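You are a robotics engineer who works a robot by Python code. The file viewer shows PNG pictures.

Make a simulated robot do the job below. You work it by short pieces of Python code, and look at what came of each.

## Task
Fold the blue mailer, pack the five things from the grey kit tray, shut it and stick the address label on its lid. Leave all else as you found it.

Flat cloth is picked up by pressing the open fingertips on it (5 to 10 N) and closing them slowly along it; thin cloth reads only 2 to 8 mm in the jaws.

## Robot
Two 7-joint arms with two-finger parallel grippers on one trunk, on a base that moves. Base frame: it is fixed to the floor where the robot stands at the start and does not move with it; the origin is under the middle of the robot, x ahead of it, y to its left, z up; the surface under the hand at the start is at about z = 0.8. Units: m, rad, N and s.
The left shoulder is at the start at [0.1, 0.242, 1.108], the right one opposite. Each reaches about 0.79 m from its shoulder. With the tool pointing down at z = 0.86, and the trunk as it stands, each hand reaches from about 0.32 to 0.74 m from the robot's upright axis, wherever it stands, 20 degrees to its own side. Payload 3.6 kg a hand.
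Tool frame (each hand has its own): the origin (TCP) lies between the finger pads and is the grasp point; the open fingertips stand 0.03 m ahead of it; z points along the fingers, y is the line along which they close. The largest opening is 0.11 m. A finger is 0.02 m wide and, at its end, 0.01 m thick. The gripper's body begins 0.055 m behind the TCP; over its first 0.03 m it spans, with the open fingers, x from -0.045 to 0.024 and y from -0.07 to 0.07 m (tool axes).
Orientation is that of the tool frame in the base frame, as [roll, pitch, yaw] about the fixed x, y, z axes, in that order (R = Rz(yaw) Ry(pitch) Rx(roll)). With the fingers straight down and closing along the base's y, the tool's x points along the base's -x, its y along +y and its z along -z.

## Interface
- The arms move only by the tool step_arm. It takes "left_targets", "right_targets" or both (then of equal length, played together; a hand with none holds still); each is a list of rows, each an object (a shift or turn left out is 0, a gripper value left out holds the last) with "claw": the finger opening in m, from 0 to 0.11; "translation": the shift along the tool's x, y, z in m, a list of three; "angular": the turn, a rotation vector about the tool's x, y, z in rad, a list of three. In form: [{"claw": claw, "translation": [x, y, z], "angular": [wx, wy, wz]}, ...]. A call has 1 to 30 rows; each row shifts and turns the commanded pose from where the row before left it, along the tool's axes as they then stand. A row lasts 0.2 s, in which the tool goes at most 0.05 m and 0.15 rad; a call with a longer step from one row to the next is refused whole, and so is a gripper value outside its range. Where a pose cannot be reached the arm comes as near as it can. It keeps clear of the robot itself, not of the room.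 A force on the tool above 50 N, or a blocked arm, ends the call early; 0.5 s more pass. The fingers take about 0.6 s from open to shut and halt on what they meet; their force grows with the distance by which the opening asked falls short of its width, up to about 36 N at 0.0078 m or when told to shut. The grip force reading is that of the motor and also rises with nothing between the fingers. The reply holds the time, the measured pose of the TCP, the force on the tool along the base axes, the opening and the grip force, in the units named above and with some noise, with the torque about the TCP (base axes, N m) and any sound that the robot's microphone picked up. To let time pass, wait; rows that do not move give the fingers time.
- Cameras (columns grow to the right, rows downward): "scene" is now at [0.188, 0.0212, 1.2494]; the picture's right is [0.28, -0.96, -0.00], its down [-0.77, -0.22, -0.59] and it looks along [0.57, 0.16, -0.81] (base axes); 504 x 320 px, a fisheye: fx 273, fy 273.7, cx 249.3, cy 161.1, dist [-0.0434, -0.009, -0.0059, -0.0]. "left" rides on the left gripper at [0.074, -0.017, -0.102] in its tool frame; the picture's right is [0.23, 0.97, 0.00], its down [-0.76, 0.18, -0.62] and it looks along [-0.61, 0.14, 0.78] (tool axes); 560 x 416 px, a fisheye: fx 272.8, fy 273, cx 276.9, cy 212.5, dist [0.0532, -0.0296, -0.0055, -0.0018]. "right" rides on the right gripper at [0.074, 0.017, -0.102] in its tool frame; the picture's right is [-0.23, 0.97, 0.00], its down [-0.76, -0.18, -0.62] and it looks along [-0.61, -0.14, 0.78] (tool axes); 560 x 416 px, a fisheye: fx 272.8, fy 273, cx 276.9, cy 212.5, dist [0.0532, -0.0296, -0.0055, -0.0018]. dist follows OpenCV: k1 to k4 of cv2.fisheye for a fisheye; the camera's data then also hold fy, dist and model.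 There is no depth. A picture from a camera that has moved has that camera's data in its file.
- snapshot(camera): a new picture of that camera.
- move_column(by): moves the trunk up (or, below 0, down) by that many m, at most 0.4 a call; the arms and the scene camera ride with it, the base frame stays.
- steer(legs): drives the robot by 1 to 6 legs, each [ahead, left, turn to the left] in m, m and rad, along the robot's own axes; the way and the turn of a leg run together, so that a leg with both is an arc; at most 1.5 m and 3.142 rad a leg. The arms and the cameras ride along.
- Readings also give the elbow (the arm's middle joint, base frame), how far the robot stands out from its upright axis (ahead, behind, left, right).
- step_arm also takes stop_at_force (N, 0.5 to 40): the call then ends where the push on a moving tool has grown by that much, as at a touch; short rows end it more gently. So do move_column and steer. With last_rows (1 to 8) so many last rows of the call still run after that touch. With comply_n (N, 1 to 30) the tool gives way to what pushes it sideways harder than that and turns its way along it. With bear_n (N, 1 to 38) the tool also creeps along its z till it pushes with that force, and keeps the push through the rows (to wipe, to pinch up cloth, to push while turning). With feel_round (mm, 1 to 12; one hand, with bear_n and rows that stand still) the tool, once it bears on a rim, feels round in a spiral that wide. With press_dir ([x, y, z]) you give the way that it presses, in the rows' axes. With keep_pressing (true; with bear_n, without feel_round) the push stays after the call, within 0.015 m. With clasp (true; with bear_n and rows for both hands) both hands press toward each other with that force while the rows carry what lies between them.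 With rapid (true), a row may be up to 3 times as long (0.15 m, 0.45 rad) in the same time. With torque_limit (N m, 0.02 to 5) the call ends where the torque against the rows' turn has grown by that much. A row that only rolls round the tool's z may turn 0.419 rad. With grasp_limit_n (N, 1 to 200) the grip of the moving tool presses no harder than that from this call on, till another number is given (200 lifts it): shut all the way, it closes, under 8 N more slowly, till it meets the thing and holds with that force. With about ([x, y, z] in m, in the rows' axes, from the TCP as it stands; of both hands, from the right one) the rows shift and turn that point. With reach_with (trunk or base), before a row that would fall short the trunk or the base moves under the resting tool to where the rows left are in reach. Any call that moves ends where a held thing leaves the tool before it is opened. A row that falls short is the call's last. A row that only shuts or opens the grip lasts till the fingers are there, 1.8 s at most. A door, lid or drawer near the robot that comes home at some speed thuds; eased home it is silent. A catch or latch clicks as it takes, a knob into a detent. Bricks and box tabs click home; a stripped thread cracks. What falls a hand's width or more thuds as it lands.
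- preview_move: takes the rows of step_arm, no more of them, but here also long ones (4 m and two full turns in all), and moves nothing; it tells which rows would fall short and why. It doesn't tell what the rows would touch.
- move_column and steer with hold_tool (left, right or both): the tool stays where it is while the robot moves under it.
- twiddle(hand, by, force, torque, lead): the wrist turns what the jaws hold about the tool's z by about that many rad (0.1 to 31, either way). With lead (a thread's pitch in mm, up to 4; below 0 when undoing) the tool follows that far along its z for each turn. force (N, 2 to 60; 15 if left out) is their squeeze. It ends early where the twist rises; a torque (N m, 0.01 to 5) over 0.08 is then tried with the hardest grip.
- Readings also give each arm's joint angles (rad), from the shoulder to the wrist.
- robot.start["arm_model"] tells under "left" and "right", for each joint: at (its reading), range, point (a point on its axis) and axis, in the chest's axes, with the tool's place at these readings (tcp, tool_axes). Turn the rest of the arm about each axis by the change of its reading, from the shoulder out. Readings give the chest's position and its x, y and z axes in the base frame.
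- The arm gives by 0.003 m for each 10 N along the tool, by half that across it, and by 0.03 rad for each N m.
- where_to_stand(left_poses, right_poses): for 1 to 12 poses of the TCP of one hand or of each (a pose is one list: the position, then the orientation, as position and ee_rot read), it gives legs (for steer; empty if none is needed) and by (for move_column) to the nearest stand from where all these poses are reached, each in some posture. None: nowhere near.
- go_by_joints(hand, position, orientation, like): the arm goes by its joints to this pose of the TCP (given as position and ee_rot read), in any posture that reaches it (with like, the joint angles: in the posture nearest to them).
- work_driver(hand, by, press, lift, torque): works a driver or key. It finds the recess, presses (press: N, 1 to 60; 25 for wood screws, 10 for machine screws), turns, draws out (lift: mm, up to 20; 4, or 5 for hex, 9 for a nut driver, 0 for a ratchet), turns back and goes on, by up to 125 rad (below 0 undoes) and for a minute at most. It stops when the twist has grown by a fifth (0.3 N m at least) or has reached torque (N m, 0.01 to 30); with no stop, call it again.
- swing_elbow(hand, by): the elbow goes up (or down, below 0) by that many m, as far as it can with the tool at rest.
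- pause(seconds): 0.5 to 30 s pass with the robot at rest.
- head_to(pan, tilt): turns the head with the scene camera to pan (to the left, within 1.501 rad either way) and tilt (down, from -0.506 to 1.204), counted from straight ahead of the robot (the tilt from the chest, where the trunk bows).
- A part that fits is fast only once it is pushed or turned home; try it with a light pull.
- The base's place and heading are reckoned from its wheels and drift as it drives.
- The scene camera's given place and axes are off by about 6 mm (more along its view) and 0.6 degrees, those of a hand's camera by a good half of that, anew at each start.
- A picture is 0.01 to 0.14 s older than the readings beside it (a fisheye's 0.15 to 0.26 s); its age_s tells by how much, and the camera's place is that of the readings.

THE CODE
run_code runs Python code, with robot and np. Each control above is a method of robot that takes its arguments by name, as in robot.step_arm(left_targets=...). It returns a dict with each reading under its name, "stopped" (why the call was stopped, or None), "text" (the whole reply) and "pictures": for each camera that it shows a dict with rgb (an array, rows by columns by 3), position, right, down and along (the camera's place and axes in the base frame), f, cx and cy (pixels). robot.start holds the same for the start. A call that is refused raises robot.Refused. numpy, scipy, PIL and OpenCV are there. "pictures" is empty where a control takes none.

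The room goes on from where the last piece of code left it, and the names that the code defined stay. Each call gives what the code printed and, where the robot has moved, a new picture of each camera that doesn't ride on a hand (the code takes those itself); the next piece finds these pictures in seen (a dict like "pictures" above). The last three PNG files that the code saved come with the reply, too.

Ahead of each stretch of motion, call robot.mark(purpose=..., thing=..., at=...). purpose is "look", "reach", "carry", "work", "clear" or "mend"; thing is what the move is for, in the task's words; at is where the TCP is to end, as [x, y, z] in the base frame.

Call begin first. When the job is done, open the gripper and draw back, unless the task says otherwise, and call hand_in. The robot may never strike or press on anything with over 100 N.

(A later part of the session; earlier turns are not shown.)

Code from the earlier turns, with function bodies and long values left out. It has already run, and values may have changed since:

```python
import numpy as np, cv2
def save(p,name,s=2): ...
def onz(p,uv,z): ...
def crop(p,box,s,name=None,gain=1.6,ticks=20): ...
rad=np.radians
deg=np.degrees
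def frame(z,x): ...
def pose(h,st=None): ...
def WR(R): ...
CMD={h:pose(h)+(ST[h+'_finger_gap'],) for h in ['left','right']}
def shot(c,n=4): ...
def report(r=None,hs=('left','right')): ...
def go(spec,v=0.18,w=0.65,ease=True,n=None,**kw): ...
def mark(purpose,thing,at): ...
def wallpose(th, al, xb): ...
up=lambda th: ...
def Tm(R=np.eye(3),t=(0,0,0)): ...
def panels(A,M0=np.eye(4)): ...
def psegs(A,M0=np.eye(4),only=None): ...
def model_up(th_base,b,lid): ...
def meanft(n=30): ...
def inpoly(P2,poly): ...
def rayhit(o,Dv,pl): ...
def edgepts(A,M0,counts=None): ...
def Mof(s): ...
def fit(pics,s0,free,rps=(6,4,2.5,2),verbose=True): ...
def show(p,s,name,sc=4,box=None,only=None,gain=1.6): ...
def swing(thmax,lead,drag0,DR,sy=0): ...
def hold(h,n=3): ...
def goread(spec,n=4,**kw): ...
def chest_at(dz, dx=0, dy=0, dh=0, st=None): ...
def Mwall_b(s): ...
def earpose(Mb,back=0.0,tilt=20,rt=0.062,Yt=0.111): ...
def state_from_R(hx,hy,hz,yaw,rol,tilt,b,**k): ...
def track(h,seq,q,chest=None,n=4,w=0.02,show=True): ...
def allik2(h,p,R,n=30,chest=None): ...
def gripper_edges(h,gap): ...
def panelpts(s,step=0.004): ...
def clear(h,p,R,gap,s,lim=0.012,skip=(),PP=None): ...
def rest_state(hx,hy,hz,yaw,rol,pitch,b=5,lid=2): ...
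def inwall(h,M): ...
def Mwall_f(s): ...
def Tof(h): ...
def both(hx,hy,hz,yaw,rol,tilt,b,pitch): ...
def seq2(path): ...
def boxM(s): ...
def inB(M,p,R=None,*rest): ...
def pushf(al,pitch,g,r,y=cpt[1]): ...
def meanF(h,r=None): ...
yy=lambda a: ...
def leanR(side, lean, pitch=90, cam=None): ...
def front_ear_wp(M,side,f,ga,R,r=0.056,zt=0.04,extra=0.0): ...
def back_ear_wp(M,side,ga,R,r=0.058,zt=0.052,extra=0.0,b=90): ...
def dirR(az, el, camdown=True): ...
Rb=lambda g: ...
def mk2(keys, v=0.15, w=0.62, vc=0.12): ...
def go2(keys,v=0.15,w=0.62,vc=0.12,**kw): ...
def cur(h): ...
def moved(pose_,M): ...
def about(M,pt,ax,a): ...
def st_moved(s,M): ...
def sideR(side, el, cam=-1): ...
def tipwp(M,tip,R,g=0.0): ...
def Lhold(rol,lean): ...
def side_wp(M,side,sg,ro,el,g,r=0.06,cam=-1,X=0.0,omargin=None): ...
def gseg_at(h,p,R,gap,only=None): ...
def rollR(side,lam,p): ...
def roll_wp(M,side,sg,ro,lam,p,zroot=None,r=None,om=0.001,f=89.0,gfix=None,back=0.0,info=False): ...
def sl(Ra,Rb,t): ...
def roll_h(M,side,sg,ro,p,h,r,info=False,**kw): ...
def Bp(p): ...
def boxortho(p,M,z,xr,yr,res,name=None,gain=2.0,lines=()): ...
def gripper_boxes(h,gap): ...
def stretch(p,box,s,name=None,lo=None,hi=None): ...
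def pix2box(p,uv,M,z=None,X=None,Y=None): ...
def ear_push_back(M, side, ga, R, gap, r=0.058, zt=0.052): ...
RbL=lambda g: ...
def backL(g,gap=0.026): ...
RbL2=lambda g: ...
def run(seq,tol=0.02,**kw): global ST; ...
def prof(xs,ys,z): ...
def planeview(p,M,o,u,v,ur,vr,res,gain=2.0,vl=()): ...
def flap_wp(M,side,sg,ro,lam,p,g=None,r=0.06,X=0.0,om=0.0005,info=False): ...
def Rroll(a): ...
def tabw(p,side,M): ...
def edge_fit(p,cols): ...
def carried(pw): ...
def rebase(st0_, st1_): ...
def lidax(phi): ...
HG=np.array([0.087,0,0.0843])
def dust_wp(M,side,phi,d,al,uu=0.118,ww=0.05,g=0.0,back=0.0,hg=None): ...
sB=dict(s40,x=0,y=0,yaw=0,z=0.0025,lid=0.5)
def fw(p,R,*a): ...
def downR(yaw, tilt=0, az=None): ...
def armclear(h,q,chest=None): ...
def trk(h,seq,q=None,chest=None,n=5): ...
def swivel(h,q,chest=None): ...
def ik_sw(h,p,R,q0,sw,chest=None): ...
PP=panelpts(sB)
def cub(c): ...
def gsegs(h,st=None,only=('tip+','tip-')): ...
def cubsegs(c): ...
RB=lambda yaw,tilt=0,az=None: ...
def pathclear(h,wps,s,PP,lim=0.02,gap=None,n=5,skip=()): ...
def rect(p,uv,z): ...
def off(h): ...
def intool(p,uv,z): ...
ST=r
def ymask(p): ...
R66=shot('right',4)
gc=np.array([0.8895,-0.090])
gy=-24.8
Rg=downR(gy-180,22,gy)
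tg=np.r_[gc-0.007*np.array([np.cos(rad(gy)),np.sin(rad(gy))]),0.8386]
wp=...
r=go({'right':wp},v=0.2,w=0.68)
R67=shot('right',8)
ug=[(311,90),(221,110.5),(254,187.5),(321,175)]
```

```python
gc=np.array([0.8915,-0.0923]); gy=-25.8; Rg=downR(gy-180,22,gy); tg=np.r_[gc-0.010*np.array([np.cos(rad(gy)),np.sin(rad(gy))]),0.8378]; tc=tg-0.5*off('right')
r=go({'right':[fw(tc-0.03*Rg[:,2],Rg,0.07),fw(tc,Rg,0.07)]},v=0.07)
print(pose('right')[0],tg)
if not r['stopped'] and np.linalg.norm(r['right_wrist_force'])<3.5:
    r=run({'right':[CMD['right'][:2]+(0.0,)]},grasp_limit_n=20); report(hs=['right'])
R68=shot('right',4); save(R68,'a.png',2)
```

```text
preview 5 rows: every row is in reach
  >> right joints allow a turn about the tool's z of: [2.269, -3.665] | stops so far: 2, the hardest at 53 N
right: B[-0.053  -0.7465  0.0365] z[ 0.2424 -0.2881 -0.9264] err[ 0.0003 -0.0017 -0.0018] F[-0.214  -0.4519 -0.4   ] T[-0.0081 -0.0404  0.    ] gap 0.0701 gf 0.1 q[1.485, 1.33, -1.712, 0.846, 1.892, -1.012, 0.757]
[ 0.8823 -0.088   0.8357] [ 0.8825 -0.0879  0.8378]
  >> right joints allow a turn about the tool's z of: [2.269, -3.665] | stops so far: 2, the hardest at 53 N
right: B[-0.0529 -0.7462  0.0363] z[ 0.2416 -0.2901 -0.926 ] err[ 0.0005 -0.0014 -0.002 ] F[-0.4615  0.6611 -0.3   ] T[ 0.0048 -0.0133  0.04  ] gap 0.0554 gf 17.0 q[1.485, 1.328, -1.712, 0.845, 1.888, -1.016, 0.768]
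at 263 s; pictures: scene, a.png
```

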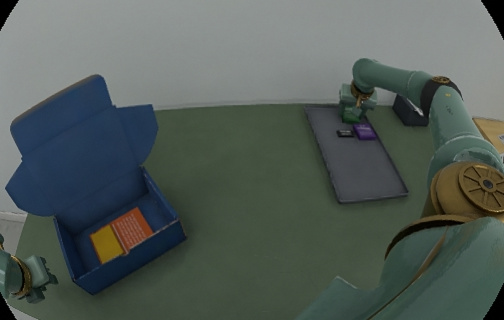

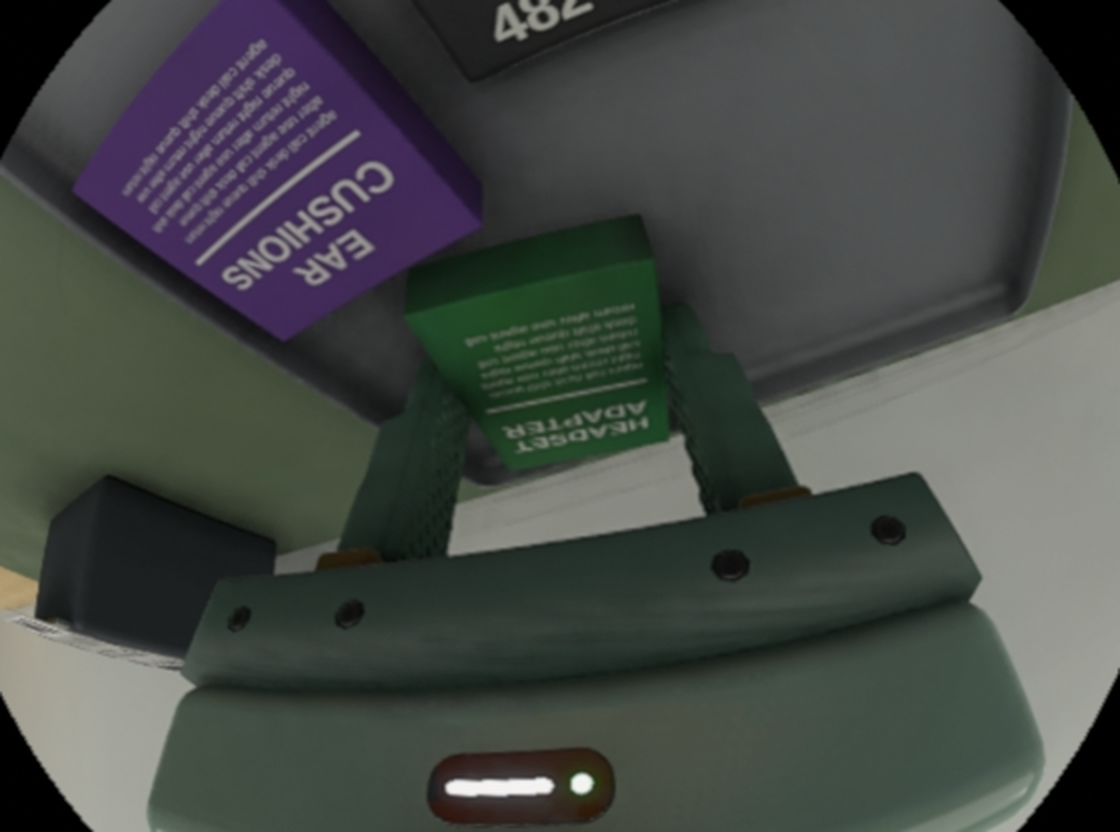

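```python
Rp=RB(180,22,0); tp=np.array([-0.007,0.038,0.0484]); mark('carry','green box',tp)
pc=CMD['right'][0]
wp=[fw(pc+[-0.001,0.001,0.03],Rg,0.0,0.12),fw((0.86,-0.045,0.91),downR(gy-180+4,22,gy+4),0.0),fw((0.80,0.12,0.94),downR(-193,22,-13),0.0),fw((0.72,0.33,0.95),downR(-175,22,5),0.0),((-0.02,-0.14,0.148),RB(172,22,-8),0.0),((-0.012,-0.02,0.135),RB(179,22,-1),0.0),((-0.008,0.028,0.105),Rp,0.0),(tp+[0,0,0.014],Rp,0.0,0.11)]
w_=pathclear('right',wp[3:]+[(tp,Rp,0.07)],sB,PP,0.02,0.056); o=trk('right',wp[1:])
r=go({'right':wp},v=0.19)
if not r['stopped'] and r['right_finger_gap']>0.05:
    r=go({'right':[(tp-[0,0,0.006],Rp,0.0)]},v=0.04,stop_at_force=2.5)
R69=shot('right',4); save(R69,'a.png',2)
```

```text
right near: {('tip+', 'base'): 0.0144, ('tip-', 'base'): 0.0144, ('tip+', 'table'): 0.0168, ('tip-', 'table'): 0.0168}
   [ 1.66  1.5  -1.64  1.25  1.74 -1.3   1.03] err 0.0 elbow [ 0.51 -0.05  1.13] d 0.521 sheet 0.143
   [ 1.72  1.51 -1.6   1.83  1.68 -1.57  1.54] err 0.0 elbow [ 0.509 -0.05   1.134] d 0.412 sheet 0.145
   [ 1.78  1.11 -1.62  2.12  1.72 -1.77  1.96] err 0.0 elbow [0.593 0.04  1.137] d 0.346 sheet 0.252
   [ 1.79  0.67 -1.65  2.06  1.75 -1.82  2.15] err 0.0 elbow [0.637 0.169 1.142] d 0.36 sheet 0.331
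   [ 1.75  0.31 -1.64  1.81  1.72 -1.81  2.14] err 0.0 elbow [0.629 0.281 1.132] d 0.416 sheet 0.35
   [ 1.69  0.16 -1.66  1.65  1.65 -1.77  2.12] err 0.0 elbow [0.612 0.326 1.11 ] d 0.449 sheet 0.35
   [ 1.6   0.12 -1.69  1.58  1.54 -1.71  2.09] err 0.0 elbow [0.604 0.336 1.082] d 0.463 sheet 0.35
preview 26 rows: every row is in reach
  >> right joints allow a turn about the tool's z of: [0.873, -5.061] | stops so far: 2, the hardest at 53 N
right: B[-0.0074  0.0355  0.0636] z[ 0.3774  0.0007 -0.926 ] err[-0.0004 -0.0025  0.0012] F[-0.1855  0.3092  0.    ] T[ 0.0447  0.001  -0.03  ] gap 0.0554 gf 16.9 q[1.592, 0.131, -1.688, 1.595, 1.525, -1.709, 2.087]
preview 4 rows: every row is in reach
  >> right joints allow a turn about the tool's z of: [0.873, -5.061] | stops so far: 2, the hardest at 53 N | stopped in row 4 (right hand): the force on the tool changed by as much as was asked; the commanded pose now lies on the row's line, as far along as the tool got
STOPPED stopped in row 4 (right hand): the force on the tool changed by as much as was asked; the commanded pose now lies on the row's line, as far along as the tool got
right: B[-0.0074  0.0357  0.0526] z[ 0.3802  0.0029 -0.9249] err[0. 0. 0.] F[-0.5231 -0.6374  2.    ] T[-0.001   0.0447  0.02  ] gap 0.0554 gf 17.0 q[1.569, 0.126, -1.698, 1.581, 1.496, -1.691, 2.082]
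at 271 s; pictures: scene, a.png
```

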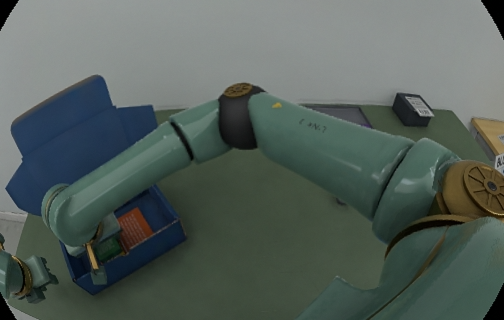

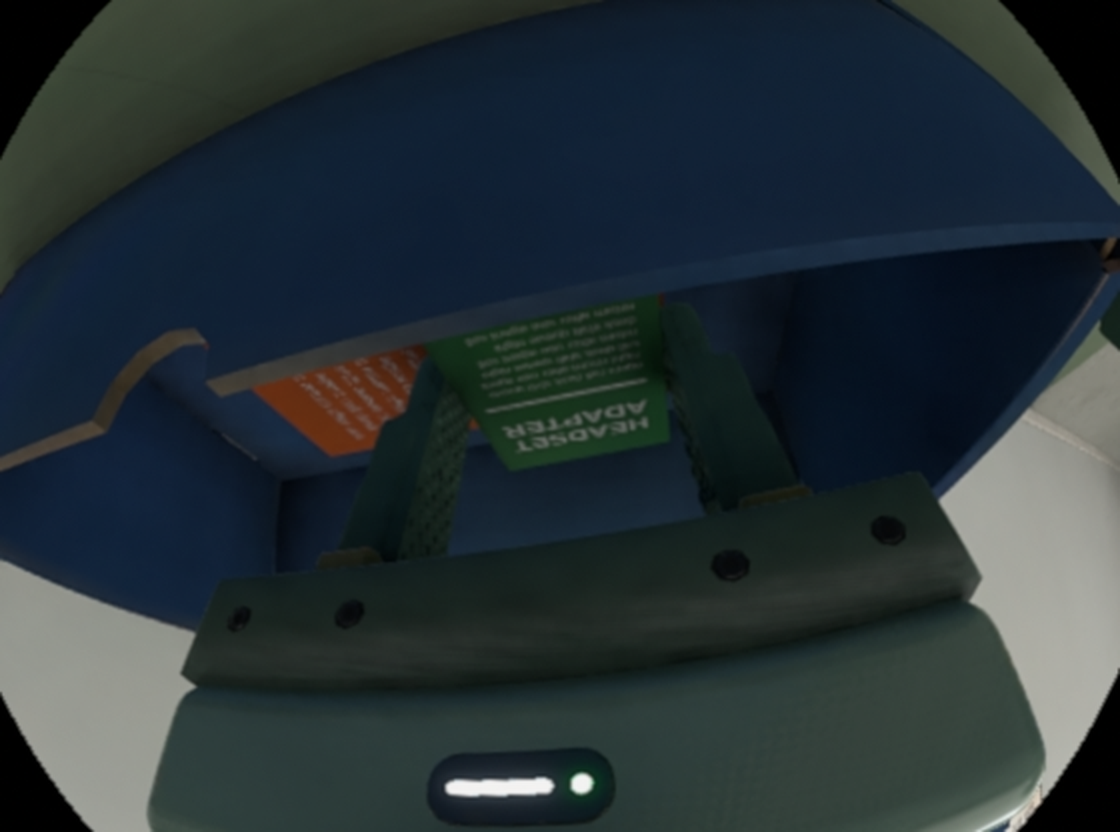

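```python
mark('clear','green box',(-0.01,0.02,0.13))
r=run({'right':[CMD['right'][:2]+(0.072,)]}); report(hs=['right'])
tg=np.array([0.802,-0.093,0.8375]); Rg=downR(-100.2)
robot.mark(purpose='reach',thing='purple box',at=[float(v) for v in tg])
wp=[((-0.010,0.035,0.085),Rp,0.072,0.12),((-0.016,0.02,0.128),RB(183,20,0),0.074),((-0.025,-0.04,0.146),RB(190,17,0),0.076),((-0.03,-0.15,0.15),RB(200,13,0),0.078),fw((0.72,0.32,0.945),downR(-125,8,20),0.08),fw((0.785,0.12,0.93),downR(-111,3,0),0.08),fw((0.802,-0.05,0.895),downR(-102),0.08),fw(tg+[0,0,0.032],Rg,0.08)]
w_=pathclear('right',[cur('right')]+wp[:5],sB,PP,0.02); o=trk('right',wp[3:]+[fw(tg,Rg)])
r=go({'right':wp},v=0.2,w=0.68); print(ST['right_elbow'])
R70=shot('right',8); S70=shot('scene',6); save(R70,'a.png',2)
```

```text
>> right joints allow a turn about the tool's z of: [0.873, -5.061] | stops so far: 2, the hardest at 53 N
right: B[-0.0072  0.0369  0.0528] z[ 0.3783  0.0056 -0.9257] err[0.0002 0.0011 0.0002] F[-0.4471 -0.0096 -0.4   ] T[ 0.0138 -0.0176  0.02  ] gap 0.0726 gf 0.0 q[1.569, 0.124, -1.696, 1.58, 1.497, -1.691, 2.082]
right near: {('tip+', 'base'): 0.0186, ('tip-', 'base'): 0.0185}
   [ 1.76  0.72 -1.58  2.    1.91 -1.82  1.54] err 0.0 elbow [0.633 0.154 1.137] d 0.373 sheet 0.324
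   [ 1.69  1.11 -1.5   1.94  2.   -1.82  0.92] err 0.0 elbow [0.592 0.041 1.129] d 0.387 sheet 0.25
   [ 1.6   1.41 -1.45  1.6   2.08 -1.81  0.02] err 0.0 elbow [ 0.53  -0.033  1.13 ] d 0.459 sheet 0.168
   [ 1.51  1.47 -1.47  1.09  2.14 -1.71 -0.76] err 0.0 elbow [ 0.515 -0.045  1.126] d 0.544 sheet 0.149
   [ 1.44  1.43 -1.49  0.88  2.18 -1.62 -1.  ] err 0.0 elbow [ 0.524 -0.037  1.117] d 0.568 sheet 0.157
   [ 1.37  1.39 -1.52  0.82  2.2  -1.51 -1.08] err 0.0 elbow [ 0.531 -0.03   1.107] d 0.573 sheet 0.165
preview 23 rows: every row is in reach
  >> right joints allow a turn about the tool's z of: [4.014, -1.92] | stops so far: 2, the hardest at 53 N
right: B[-0.1302 -0.716   0.0689] z[ 0.0022  0.0021 -1.    ] err[-0.0025  0.0006 -0.0014] F[-0.0808 -0.4043 -0.5   ] T[0.0442 0.0233 0.    ] gap 0.0803 gf 0.0 q[1.33, 1.442, -1.363, 0.901, 2.157, -1.628, -0.991]
[0.5185, -0.0408, 1.1171]
at 276 s; pictures: scene, a.png
```

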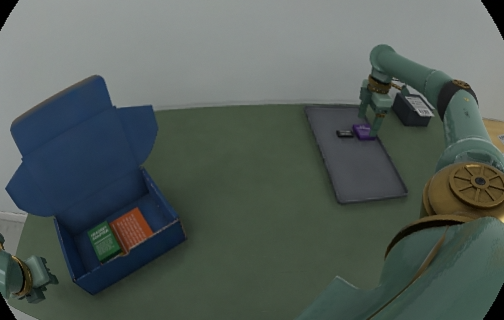

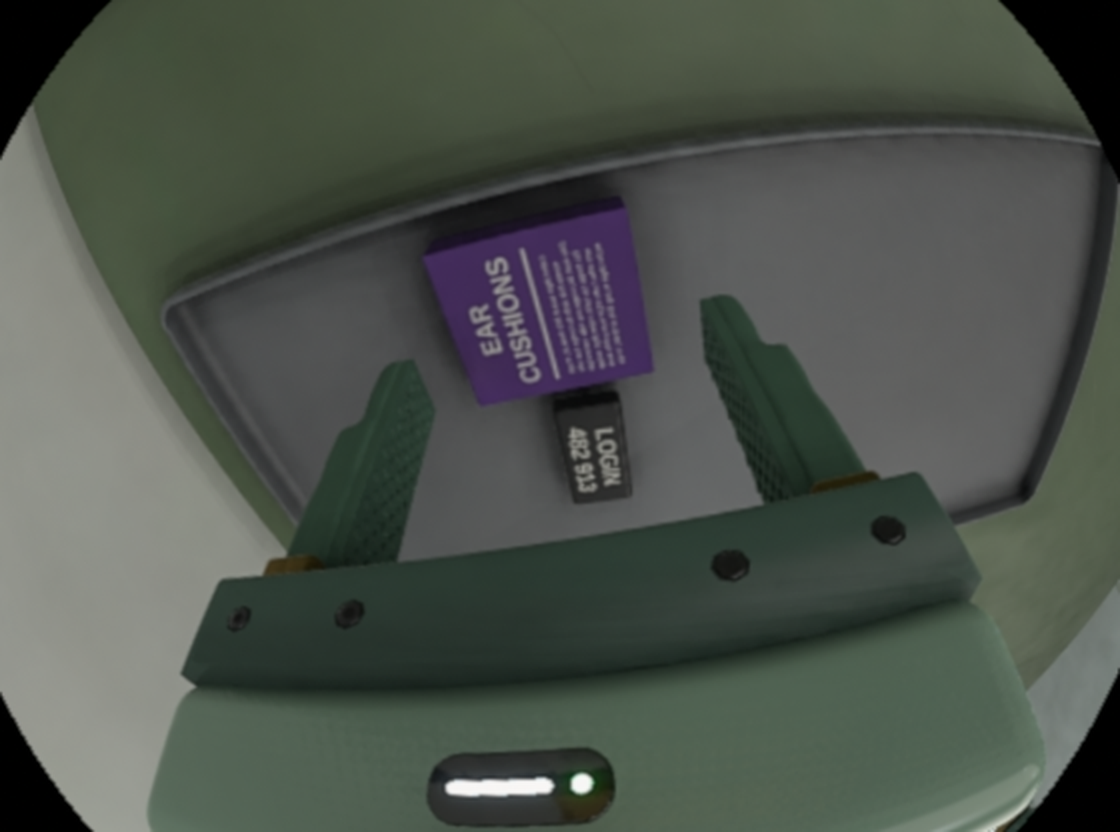

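```python
c,e1,e2=rect(R70,[(312.5,104),(211.5,128.5),(240,202.5),(326.5,185.5)],0.821)
ck=rect(R70,[(310,199.5),(277,205.5),(287.5,251.5),(316,248.5)],0.815)
tg=np.r_[c[:2],0.8378]; tc=tg-0.5*off('right'); Rg=downR(deg(np.arctan2(e1[1],e1[0]))-90)
r=go({'right':[fw(tc+[0,0,0.018],Rg,0.078),fw(tc,Rg,0.078)]},v=0.07); print(pose('right')[0],tg)
if not r['stopped'] and np.linalg.norm(r['right_wrist_force'])<3.5:
    r=run({'right':[CMD['right'][:2]+(0.0,)]},grasp_limit_n=18); report(hs=['right'])
zg=pose('right')[0][2]-0.8038
R71=shot('right',4); save(R71,'a.png',2)
```

```text
0.821 c [ 0.8025 -0.0958  0.821 ] e1 0.0591 -9.6 e2 0.0551 80.3
0.815 c [ 0.8098 -0.0311  0.815 ] e1 0.0236 -12.8 e2 0.0491 77.1
preview 3 rows: every row is in reach
  >> right joints allow a turn about the tool's z of: [4.014, -1.92] | stops so far: 2, the hardest at 53 N
right: B[-0.1284 -0.7196  0.0391] z[ 0.0016  0.0013 -1.    ] err[-0.0011  0.     -0.0002] F[-0.214  -0.4519  0.    ] T[-0.009   0.0043  0.    ] gap 0.0783 gf 0.1 q[1.258, 1.393, -1.375, 0.824, 2.168, -1.536, -1.079]
[ 0.8027 -0.096   0.8383] [ 0.8025 -0.0958  0.8378]
  >> right joints allow a turn about the tool's z of: [4.014, -1.92] | stops so far: 2, the hardest at 53 N
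right: B[-0.1302 -0.7195  0.0381] z[ 0.0007  0.002  -1.    ] err[-0.003   0.0001 -0.0012] F[ 1.2129 -0.2424  1.1   ] T[-0.0357 -0.0052  0.02  ] gap 0.0605 gf 15.2 q[1.258, 1.391, -1.374, 0.822, 2.168, -1.538, -1.077]
at 279 s; pictures: scene, a.png
```

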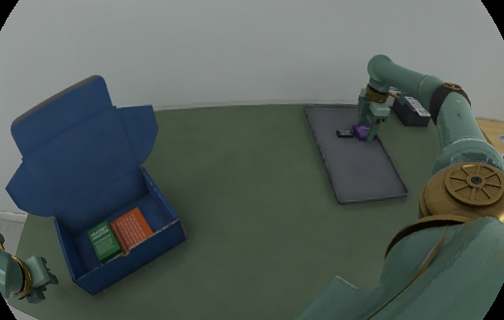

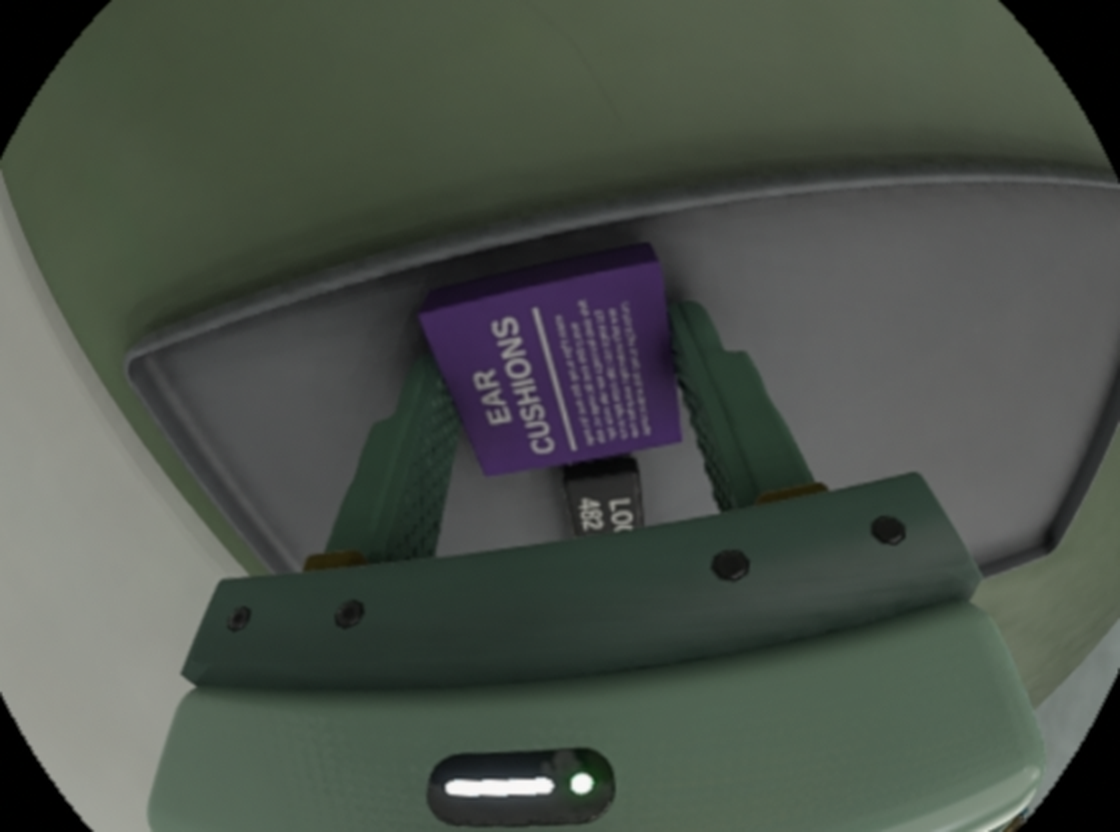

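```python
tp=np.array([0.021,-0.036,0.0121+zg]); mark('carry','purple box',tp); print(tp)
pc=CMD['right'][0]
wp=[fw(pc+[0,0.002,0.028],Rg,0.0,0.12),fw((0.80,-0.05,0.905),downR(-97),0.0),fw((0.78,0.12,0.94),downR(-88),0.0),fw((0.71,0.33,0.95),downR(-76),0.0),((-0.012,-0.15,0.148),RB(-93),0.0),((0.006,-0.075,0.135),RB(-90),0.0),((0.018,-0.042,0.105),RB(-90),0.0),(tp+[0,0,0.015],RB(-90),0.0,0.11)]
w_=pathclear('right',wp[3:]+[(tp,RB(-90),0.07)],sB,PP,0.02,0.07)
r=go({'right':wp},v=0.19)
if not r['stopped'] and r['right_finger_gap']>0.05:
    r=go({'right':[(tp-[0,0,0.006],RB(-90),0.0)]},v=0.04,stop_at_force=2.5)
R72=shot('right',4); save(R72,'a.png',2)
```

```text
[ 0.021  -0.036   0.0456]
right near: {('fing-', 'lid'): 0.0156, ('body', 'lid'): 0.0128, ('fing-', 'b'): 0.0126, ('tip-', 'b'): 0.016, ('root-', 'lid'): 0.0165, ('tip+', 'table'): 0.0156, ('tip+', 'base'): 0.0131, ('tip-', 'table'): 0.0156, ('tip-', 'base'): 0.0131, ('root-', 'b'): 0.0193}
preview 24 rows: every row is in reach
  >> right joints allow a turn about the tool's z of: [3.316, -3.316] | stops so far: 2, the hardest at 53 N
right: B[ 0.0193 -0.0369  0.0598] z[ 0.0006  0.003  -1.    ] err[-0.0017 -0.0009 -0.0008] F[-0.4375 -0.4567  0.2   ] T[ 0.0186 -0.0309 -0.03  ] gap 0.0603 gf 15.2 q[1.515, 0.25, -1.491, 1.353, 1.925, -1.861, 0.147]
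preview 4 rows: every row is in reach
  >> right joints allow a turn about the tool's z of: [3.316, -3.142] | stops so far: 2, the hardest at 53 N | stopped in row 4 (right hand): the force on the tool changed by as much as was asked; the commanded pose now lies on the row's line, as far along as the tool got
STOPPED stopped in row 4 (right hand): the force on the tool changed by as much as was asked; the commanded pose now lies on the row's line, as far along as the tool got
right: B[ 0.0204 -0.0345  0.0457] z[ 0.0006  0.003  -1.    ] err[0. 0. 0.] F[-0.038  -0.3139 -0.6   ] T[-0.0219 -0.0228  0.02  ] gap 0.0607 gf 15.4 q[1.489, 0.234, -1.492, 1.321, 1.89, -1.836, 0.12]
at 285 s; pictures: scene, a.png
```

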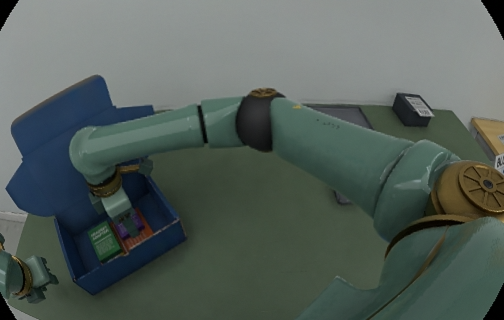

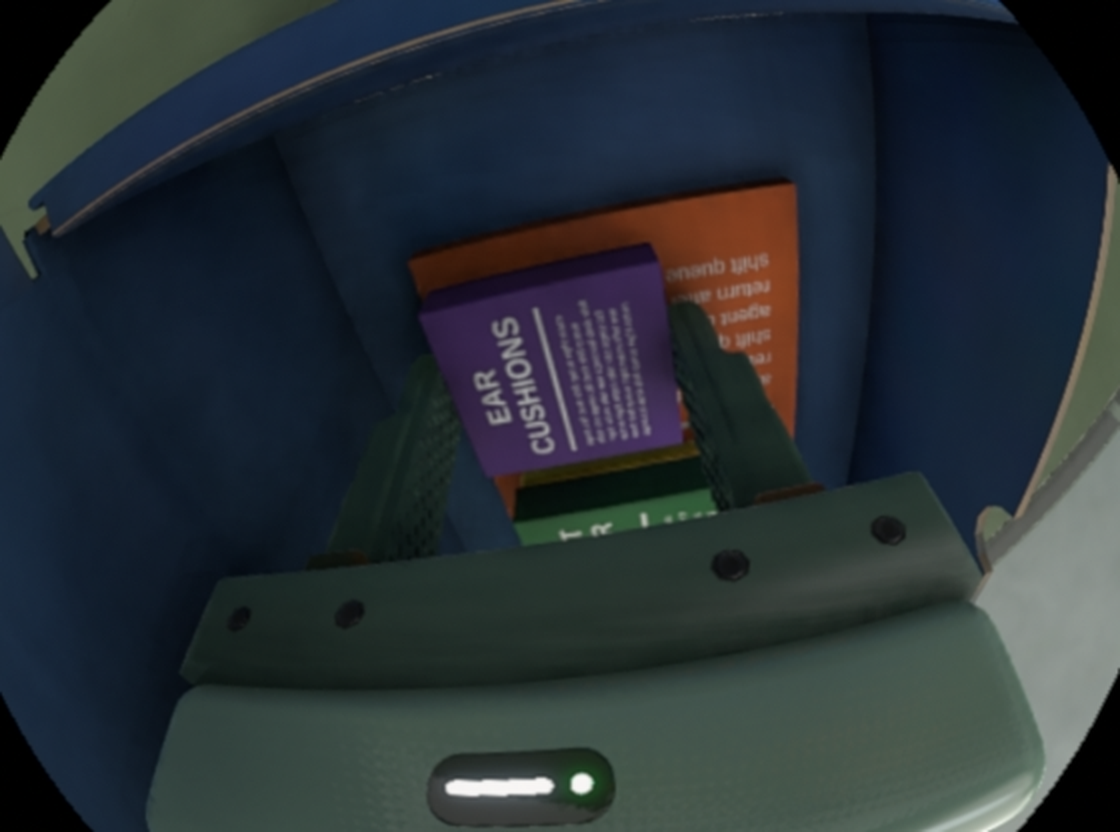

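```python
mark('clear','purple box',(0.01,-0.05,0.13))
r=run({'right':[CMD['right'][:2]+(0.07,)]}); report(hs=['right'])
tg=np.array([0.8115,-0.028,0.8345]); Rg=downR(-103)
robot.mark(purpose='reach',thing='black token',at=[float(v) for v in tg])
wp=[((0.02,-0.035,0.075),RB(-90),0.07,0.12),((0.012,-0.05,0.122),RB(-90),0.066),((-0.005,-0.10,0.143),RB(-92),0.06),((-0.02,-0.19,0.148),RB(-96),0.055),fw((0.73,0.28,0.94),downR(-80),0.05),fw((0.79,0.10,0.915),downR(-95),0.046),fw((0.81,-0.01,0.88),downR(-102),0.045),fw(tg+[0,0,0.02],Rg,0.045,0.12)]
w_=pathclear('right',[cur('right')]+wp[:5],sB,PP,0.02)
r=go({'right':wp},v=0.2,w=0.68)
R73=shot('right',6); save(R73,'a.png',2)
```

```text
>> right joints allow a turn about the tool's z of: [3.316, -3.142] | stops so far: 2, the hardest at 53 N
right: B[ 0.0203 -0.0344  0.0452] z[-0.0016  0.003  -1.    ] err[-0.0002  0.0001 -0.0005] F[-0.0428 -0.0904  0.1   ] T[ 0.0314 -0.0038 -0.01  ] gap 0.0703 gf 0.0 q[1.489, 0.234, -1.492, 1.321, 1.89, -1.836, 0.12]
right near: {('tip+', 'table'): 0.0157, ('tip+', 'base'): 0.0132, ('tip-', 'table'): 0.0157, ('tip-', 'base'): 0.0132, ('tip-', 'b'): 0.0166, ('fing-', 'b'): 0.0131, ('fing-', 'lid'): 0.0162, ('root-', 'b'): 0.0199, ('root-', 'lid'): 0.0171, ('body', 'lid'): 0.0134}
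preview 21 rows: every row is in reach
  >> right joints allow a turn about the tool's z of: [3.665, -2.269] | stops so far: 2, the hardest at 53 N
right: B[-0.0909 -0.6613  0.0576] z[-0.0029 -0.0028 -1.    ] err[0.0004 0.0007 0.0023] F[-0.685   0.6563  0.7   ] T[-0.0357 -0.0052 -0.03  ] gap 0.0461 gf 0.1 q[1.318, 1.403, -1.351, 1.066, 2.089, -1.606, -0.745]
at 291 s; pictures: scene, a.png
```

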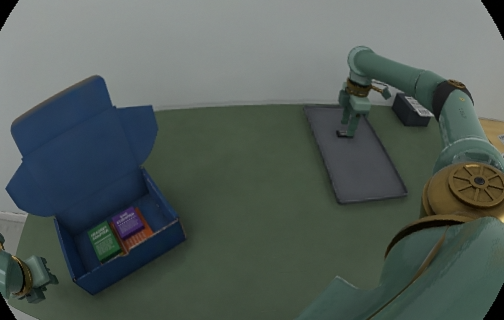

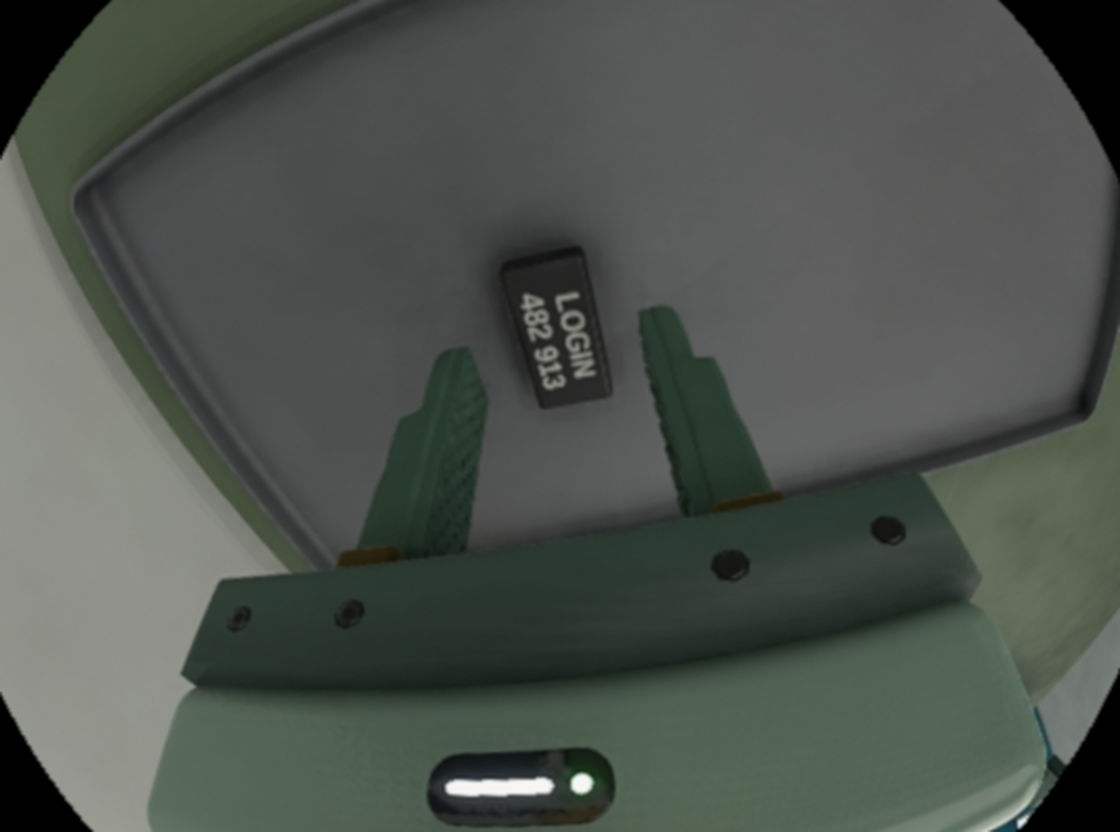

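```python
c,e1,e2=rect(R73,[(292,127),(251,136.5),(270,204.5),(306.5,198)],0.815)
tc=np.r_[c[:2],0.829]-0.5*off('right')*[1,1,0]
r=go({'right':[fw(tc,Rg,0.045)]},v=0.04,stop_at_force=3); print(pose('right')[0])
if r['stopped'] and abs(pose('right')[0][2]-0.8345)<0.003:
    r=run({'right':[CMD['right'][:2]+(0.0,)]},grasp_limit_n=14); report(hs=['right'])
R74=shot('right',4); save(R74,'a.png',2)
```

```text
0.815 c [ 0.8101 -0.0263  0.815 ] e1 0.0237 -12.9 e2 0.0485 76.3
preview 5 rows: every row is in reach
  >> right joints allow a turn about the tool's z of: [3.84, -2.269] | stops so far: 2, the hardest at 53 N | stopped in row 5 (right hand): the force on the tool changed by as much as was asked; the commanded pose now lies on the row's line, as far along as the tool got
STOPPED stopped in row 5 (right hand): the force on the tool changed by as much as was asked; the commanded pose now lies on the row's line, as far along as the tool got
right: B[-0.0937 -0.6603  0.0354] z[-0.0012 -0.0041 -1.    ] err[0. 0. 0.] F[ 0.6231  0.1475 -0.8   ] T[-0.0186  0.0309  0.    ] gap 0.0461 gf 0.1 q[1.265, 1.386, -1.36, 1.049, 2.079, -1.529, -0.78]
[ 0.8086 -0.0275  0.8346]
  >> right joints allow a turn about the tool's z of: [3.84, -2.269] | stops so far: 2, the hardest at 53 N
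right: B[-0.094  -0.6599  0.0352] z[-0.0029 -0.0028 -1.    ] err[-0.0003  0.0004 -0.0002] F[ 0.5234 -1.4649  1.    ] T[-0.0133 -0.0048  0.01  ] gap 0.0253 gf 14.0 q[1.264, 1.388, -1.36, 1.051, 2.079, -1.531, -0.778]
at 294 s; pictures: scene, a.png
```

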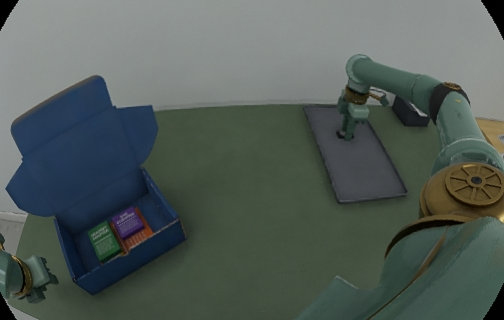

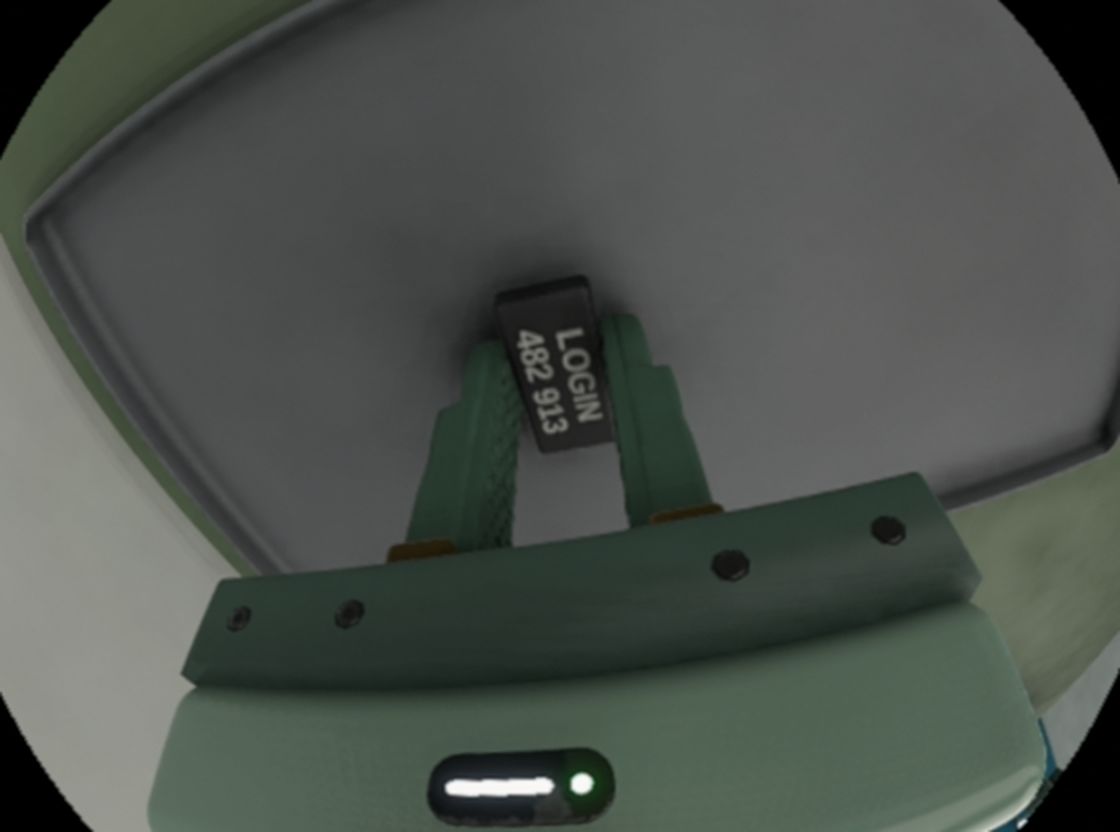

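```python
zg=pose('right')[0][2]-0.8038; tp=np.array([-0.0395,-0.036,0.0121+zg]); mark('carry','black token',tp)
pc=CMD['right'][0]
wp=[fw(pc+[0,0.002,0.028],Rg,0.0,0.12),fw((0.80,0.02,0.905),downR(-98),0.0),fw((0.765,0.16,0.94),downR(-88),0.0),fw((0.69,0.33,0.95),downR(-76),0.0),((-0.036,-0.15,0.145),RB(-93),0.0),((-0.038,-0.075,0.132),RB(-90),0.0),((-0.0395,-0.042,0.10),RB(-90),0.0),(tp+[0,0,0.02],RB(-90),0.0,0.11)]
w_=pathclear('right',wp[3:]+[(tp,RB(-90),0.03)],sB,PP,0.02,0.031)
r=go({'right':wp},v=0.17)
R75=shot('right',3)
if not r['stopped'] and r['right_finger_gap']>0.02:
    r=go({'right':[(tp-[0,0,0.006],RB(-90),0.0)]},v=0.04,stop_at_force=2.5)
R76=shot('right',4); save(R76,'a.png',2)
```

```text
right near: {('tip+', 'f'): 0.016, ('fing+', 'f'): 0.01, ('tip+', 'table'): 0.0127, ('tip+', 'base'): 0.0102, ('root+', 'f'): 0.0129, ('tip-', 'table'): 0.0127, ('tip-', 'base'): 0.0102, ('body', 'f'): 0.0132}
preview 24 rows: every row is in reach
  >> right joints allow a turn about the tool's z of: [3.316, -3.665] | stops so far: 2, the hardest at 53 N
right: B[-0.0408 -0.0368  0.0653] z[-0.0006  0.002  -1.    ] err[-0.0013 -0.0008  0.0026] F[-0.0856 -0.1808 -0.6   ] T[-0.01   0.049 -0.02 ] gap 0.0253 gf 14.3 q[1.47, 0.33, -1.475, 1.637, 1.925, -1.934, 0.375]
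preview 5 rows: every row is in reach
  >> right joints allow a turn about the tool's z of: [2.793, -3.491] | stops so far: 2, the hardest at 53 N | stopped in row 5 (right hand): the force on the tool changed by as much as was asked; the commanded pose now lies on the row's line, as far along as the tool got
STOPPED stopped in row 5 (right hand): the force on the tool changed by as much as was asked; the commanded pose now lies on the row's line, as far along as the tool got
right: B[-0.0388 -0.0367  0.0423] z[-0.0006  0.002  -1.    ] err[0. 0. 0.] F[-0.6327  0.2996  1.7   ] T[-0.0442 -0.0233 -0.01  ] gap 0.0253 gf 14.1 q[1.421, 0.321, -1.478, 1.604, 1.859, -1.897, 0.333]
at 301 s; pictures: scene, a.png
```

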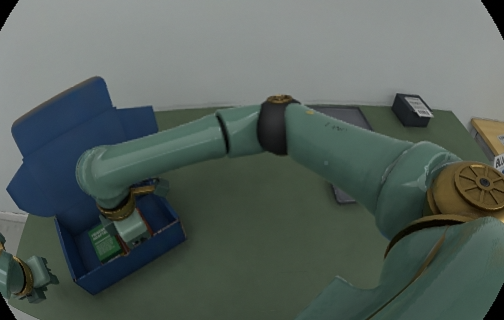

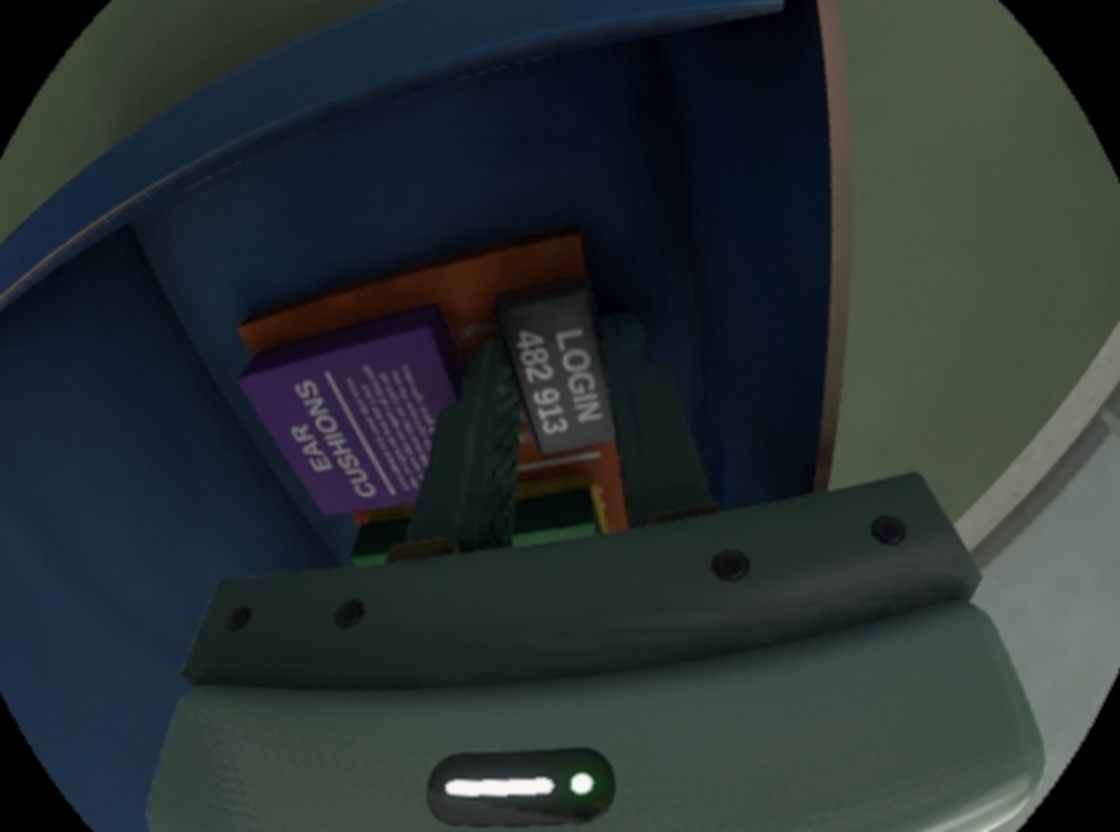

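```python
I4=np.eye(4)
def dust(side,phi,d,g=0.0,back=0.0,hg=None,M=I4,out=0.0):
    al,uu,ww,cs=(10,0.139,0.058,1) if side>0 else (2,0.128,0.057,-1)
    u,n=lidax(phi); Y=np.array([0,side,0.]); e=Y*np.cos(rad(d))+n*np.sin(rad(d))
    p=(HG if hg is None else hg)+u*uu+Y*(0.1125+out)+e*ww; z=-u*np.cos(rad(al))-e*np.sin(rad(al)); x=cs*(u*np.sin(rad(al))-e*np.cos(rad(al)))
    return inB(M,p-back*z,frame(z,x),g)
def tuckax(phi,t):
    u,n=lidax(phi); return u*np.cos(rad(t))+n*np.sin(rad(t)), u*np.sin(rad(t))-n*np.cos(rad(t))   # along the tuck, its outer normal
def tuckpinch(phi,t,g=0.0,back=0.0,l=0.045,cs=-1,hg=None,M=I4,Yp=-0.112):
    u,n=lidax(phi); a,m=tuckax(phi,t); p=(HG if hg is None else hg)+u*0.161+a*l+np.array([0,Yp-back,0])
    return inB(M,p,frame([0,1,0],cs*a),g)
def sl_(phi,dL=0,dR=0,t=0,s=None): s=s or sB; return dict(s,lid=180-s['b']-phi,dL=dL,dR=dR,tuck=t)
ph0=180-sB['b']-sB['lid']; HG=np.array([0.082+0.082*np.cos(rad(sB['b'])),0,0.0025+0.082*np.sin(rad(sB['b']))]); print(ph0,HG)
for ph,d in [(ph0,0),(ph0,45),(90,97),(65,97),(41,97)]:
    s=sl_(ph,d,d); P_=panelpts(s)
    print(ph,d,clear('left',*dust(1,ph,d,0.002),s,lim=0.015,PP=P_,skip=('dL',)),clear('right',*dust(-1,ph,d,0.002),s,lim=0.015,PP=P_,skip=('dR',)))
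qL=trk('left',[((-0.03,0.21,0.2),cur('left')[1]),dust(1,ph0,0,back=0.05),dust(1,ph0,0),dust(1,ph0,48),dust(1,90,97),dust(1,65,97),dust(1,53,97),dust(1,41,97)])
qR=trk('right',[((-0.03,-0.1,0.15),RB(-90)),dust(-1,ph0,0,back=0.05),dust(-1,ph0,0),dust(-1,ph0,48),dust(-1,90,97),dust(-1,65,97),dust(-1,53,97),dust(-1,41,97),dust(-1,41,97,back=0.05,out=0.03)])
for cs in [-1,1]:
    print(cs); trk('right',[tuckpinch(41,0,back=0.06,cs=cs),tuckpinch(41,0,cs=cs),tuckpinch(38,45,cs=cs),tuckpinch(36,88,cs=cs)],qR[-1],n=8)
```

```text
94.14903931909342 [0.0886 0.     0.0842]
94.14903931909342 0 [('cam', 'tuck', 0.0105)] []
94.14903931909342 45 [('cam', 'tuck', 0.0149)] []
90 97 [] [('bump', 'tuck', 0.0117)]
65 97 [] [('bump', 'tuck', 0.0117)]
41 97 [] [('tip-', 'sR', 0.0129), ('tip-', 'rR', 0.0113), ('bump', 'tuck', 0.0117)]
   [ 1.72  0.87 -1.41  2.1  -2.48  1.89  0.57] err 0.0 elbow [0.203 0.932 1.138] d 0.35 sheet 0.821
   [ 1.99  0.31 -1.65  0.8  -1.93  2.11 -1.79] err 0.0 elbow [0.34  0.829 1.21 ] d 0.576 sheet 0.821
   [ 1.9   0.34 -1.61  0.91 -1.94  1.99 -1.67] err 0.0 elbow [0.337 0.84  1.181] d 0.565 sheet 0.821
   [ 1.84  0.49 -1.47  1.37 -2.13  1.95 -0.5 ] err 0.0 elbow [0.305 0.873 1.168] d 0.502 sheet 0.821
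   [ 1.8   0.4  -1.41  1.54 -2.41  2.08  0.51] err 0.0 elbow [0.326 0.855 1.158] d 0.472 sheet 0.821
   [ 1.69  0.56 -1.5   2.12 -2.86  1.98  0.97] err 0.0 elbow [0.29  0.886 1.125] d 0.345 sheet 0.781
   [ 2.14  0.42 -2.14  2.27 -2.86  1.6   1.71] err 0.0 elbow [0.307 0.854 1.235] d 0.306 sheet 0.756
   [ 2.42 -0.14 -2.57  2.3  -2.86  1.44  2.48] err 0.0081 elbow [0.36  0.698 1.31 ] d 0.299 sheet 0.725
   [ 1.65  0.52 -1.44  1.76  2.18 -2.04  0.37] err 0.0 elbow [0.635 0.218 1.115] d 0.428 sheet 0.344
   [ 1.87  0.34 -1.36  0.92  2.47 -2.37 -0.05] err 0.0 elbow [0.627 0.27  1.18 ] d 0.564 sheet 0.352
   [ 1.76  0.38 -1.34  1.02  2.34 -2.26 -0.09] err 0.0 elbow [0.631 0.26  1.148] d 0.553 sheet 0.352
   [ 1.88  0.49 -1.57  1.32  2.4  -2.05  0.83] err 0.0 elbow [0.633 0.227 1.176] d 0.51 sheet 0.349
   [ 2.02  0.43 -1.77  1.48  2.35 -1.81  1.73] err 0.0 elbow [0.626 0.241 1.211] d 0.483 sheet 0.351
   [ 1.99  0.58 -1.82  2.06  1.69 -1.62  2.18] err 0.0 elbow [0.631 0.194 1.197] d 0.359 sheet 0.343
   [ 1.93  0.58 -1.9   2.24  1.37 -1.71  2.46] err 0.0 elbow [0.634 0.196 1.178] d 0.316 sheet 0.342
   [ 1.81  0.54 -2.01  2.32  1.09 -1.9   2.73] err 0.0 elbow [0.636 0.209 1.145] d 0.294 sheet 0.344
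   [ 0.66  0.43 -0.8   2.51  0.98 -2.55  2.04] err 0.0024 elbow [0.509 0.174 0.891] d 0.242 sheet 0.314
-1
   [ 0.51  0.24  0.22  1.87  2.56 -2.08 -1.06] err 0.0 elbow [0.469 0.187 0.865] d 0.405 sheet 0.321
   [ 0.52  0.1   0.15  1.92  2.38 -2.03 -1.05] err 0.0 elbow [0.452 0.231 0.857] d 0.391 sheet 0.344
   [ 0.44 -0.09  0.29  1.92  2.45 -2.35 -1.8 ] err 0.0 elbow [0.409 0.268 0.847] d 0.392 sheet 0.352
   [ 0.49 -0.22  0.43  1.8   2.56 -2.69 -2.47] err 0.0 elbow [0.401 0.307 0.856] d 0.419 sheet 0.352
1
   [ 0.52  0.22  0.24  1.86  2.56 -2.11  2.11] err 0.0 elbow [0.468 0.193 0.864] d 0.405 sheet 0.328
   [ 0.52  0.07  0.17  1.92  2.38 -2.08  2.12] err 0.0 elbow [0.45  0.238 0.857] d 0.391 sheet 0.346
   [ 0.45 -0.11  0.31  1.92  2.47 -2.4   1.38] err 0.0 elbow [0.407 0.275 0.848] d 0.392 sheet 0.352
   [ 0.5  -0.24  0.45  1.8   2.59 -2.74  0.72] err 0.0 elbow [0.401 0.311 0.857] d 0.419 sheet 0.352
at 301 s; pictures: none, as the robot has not moved
```

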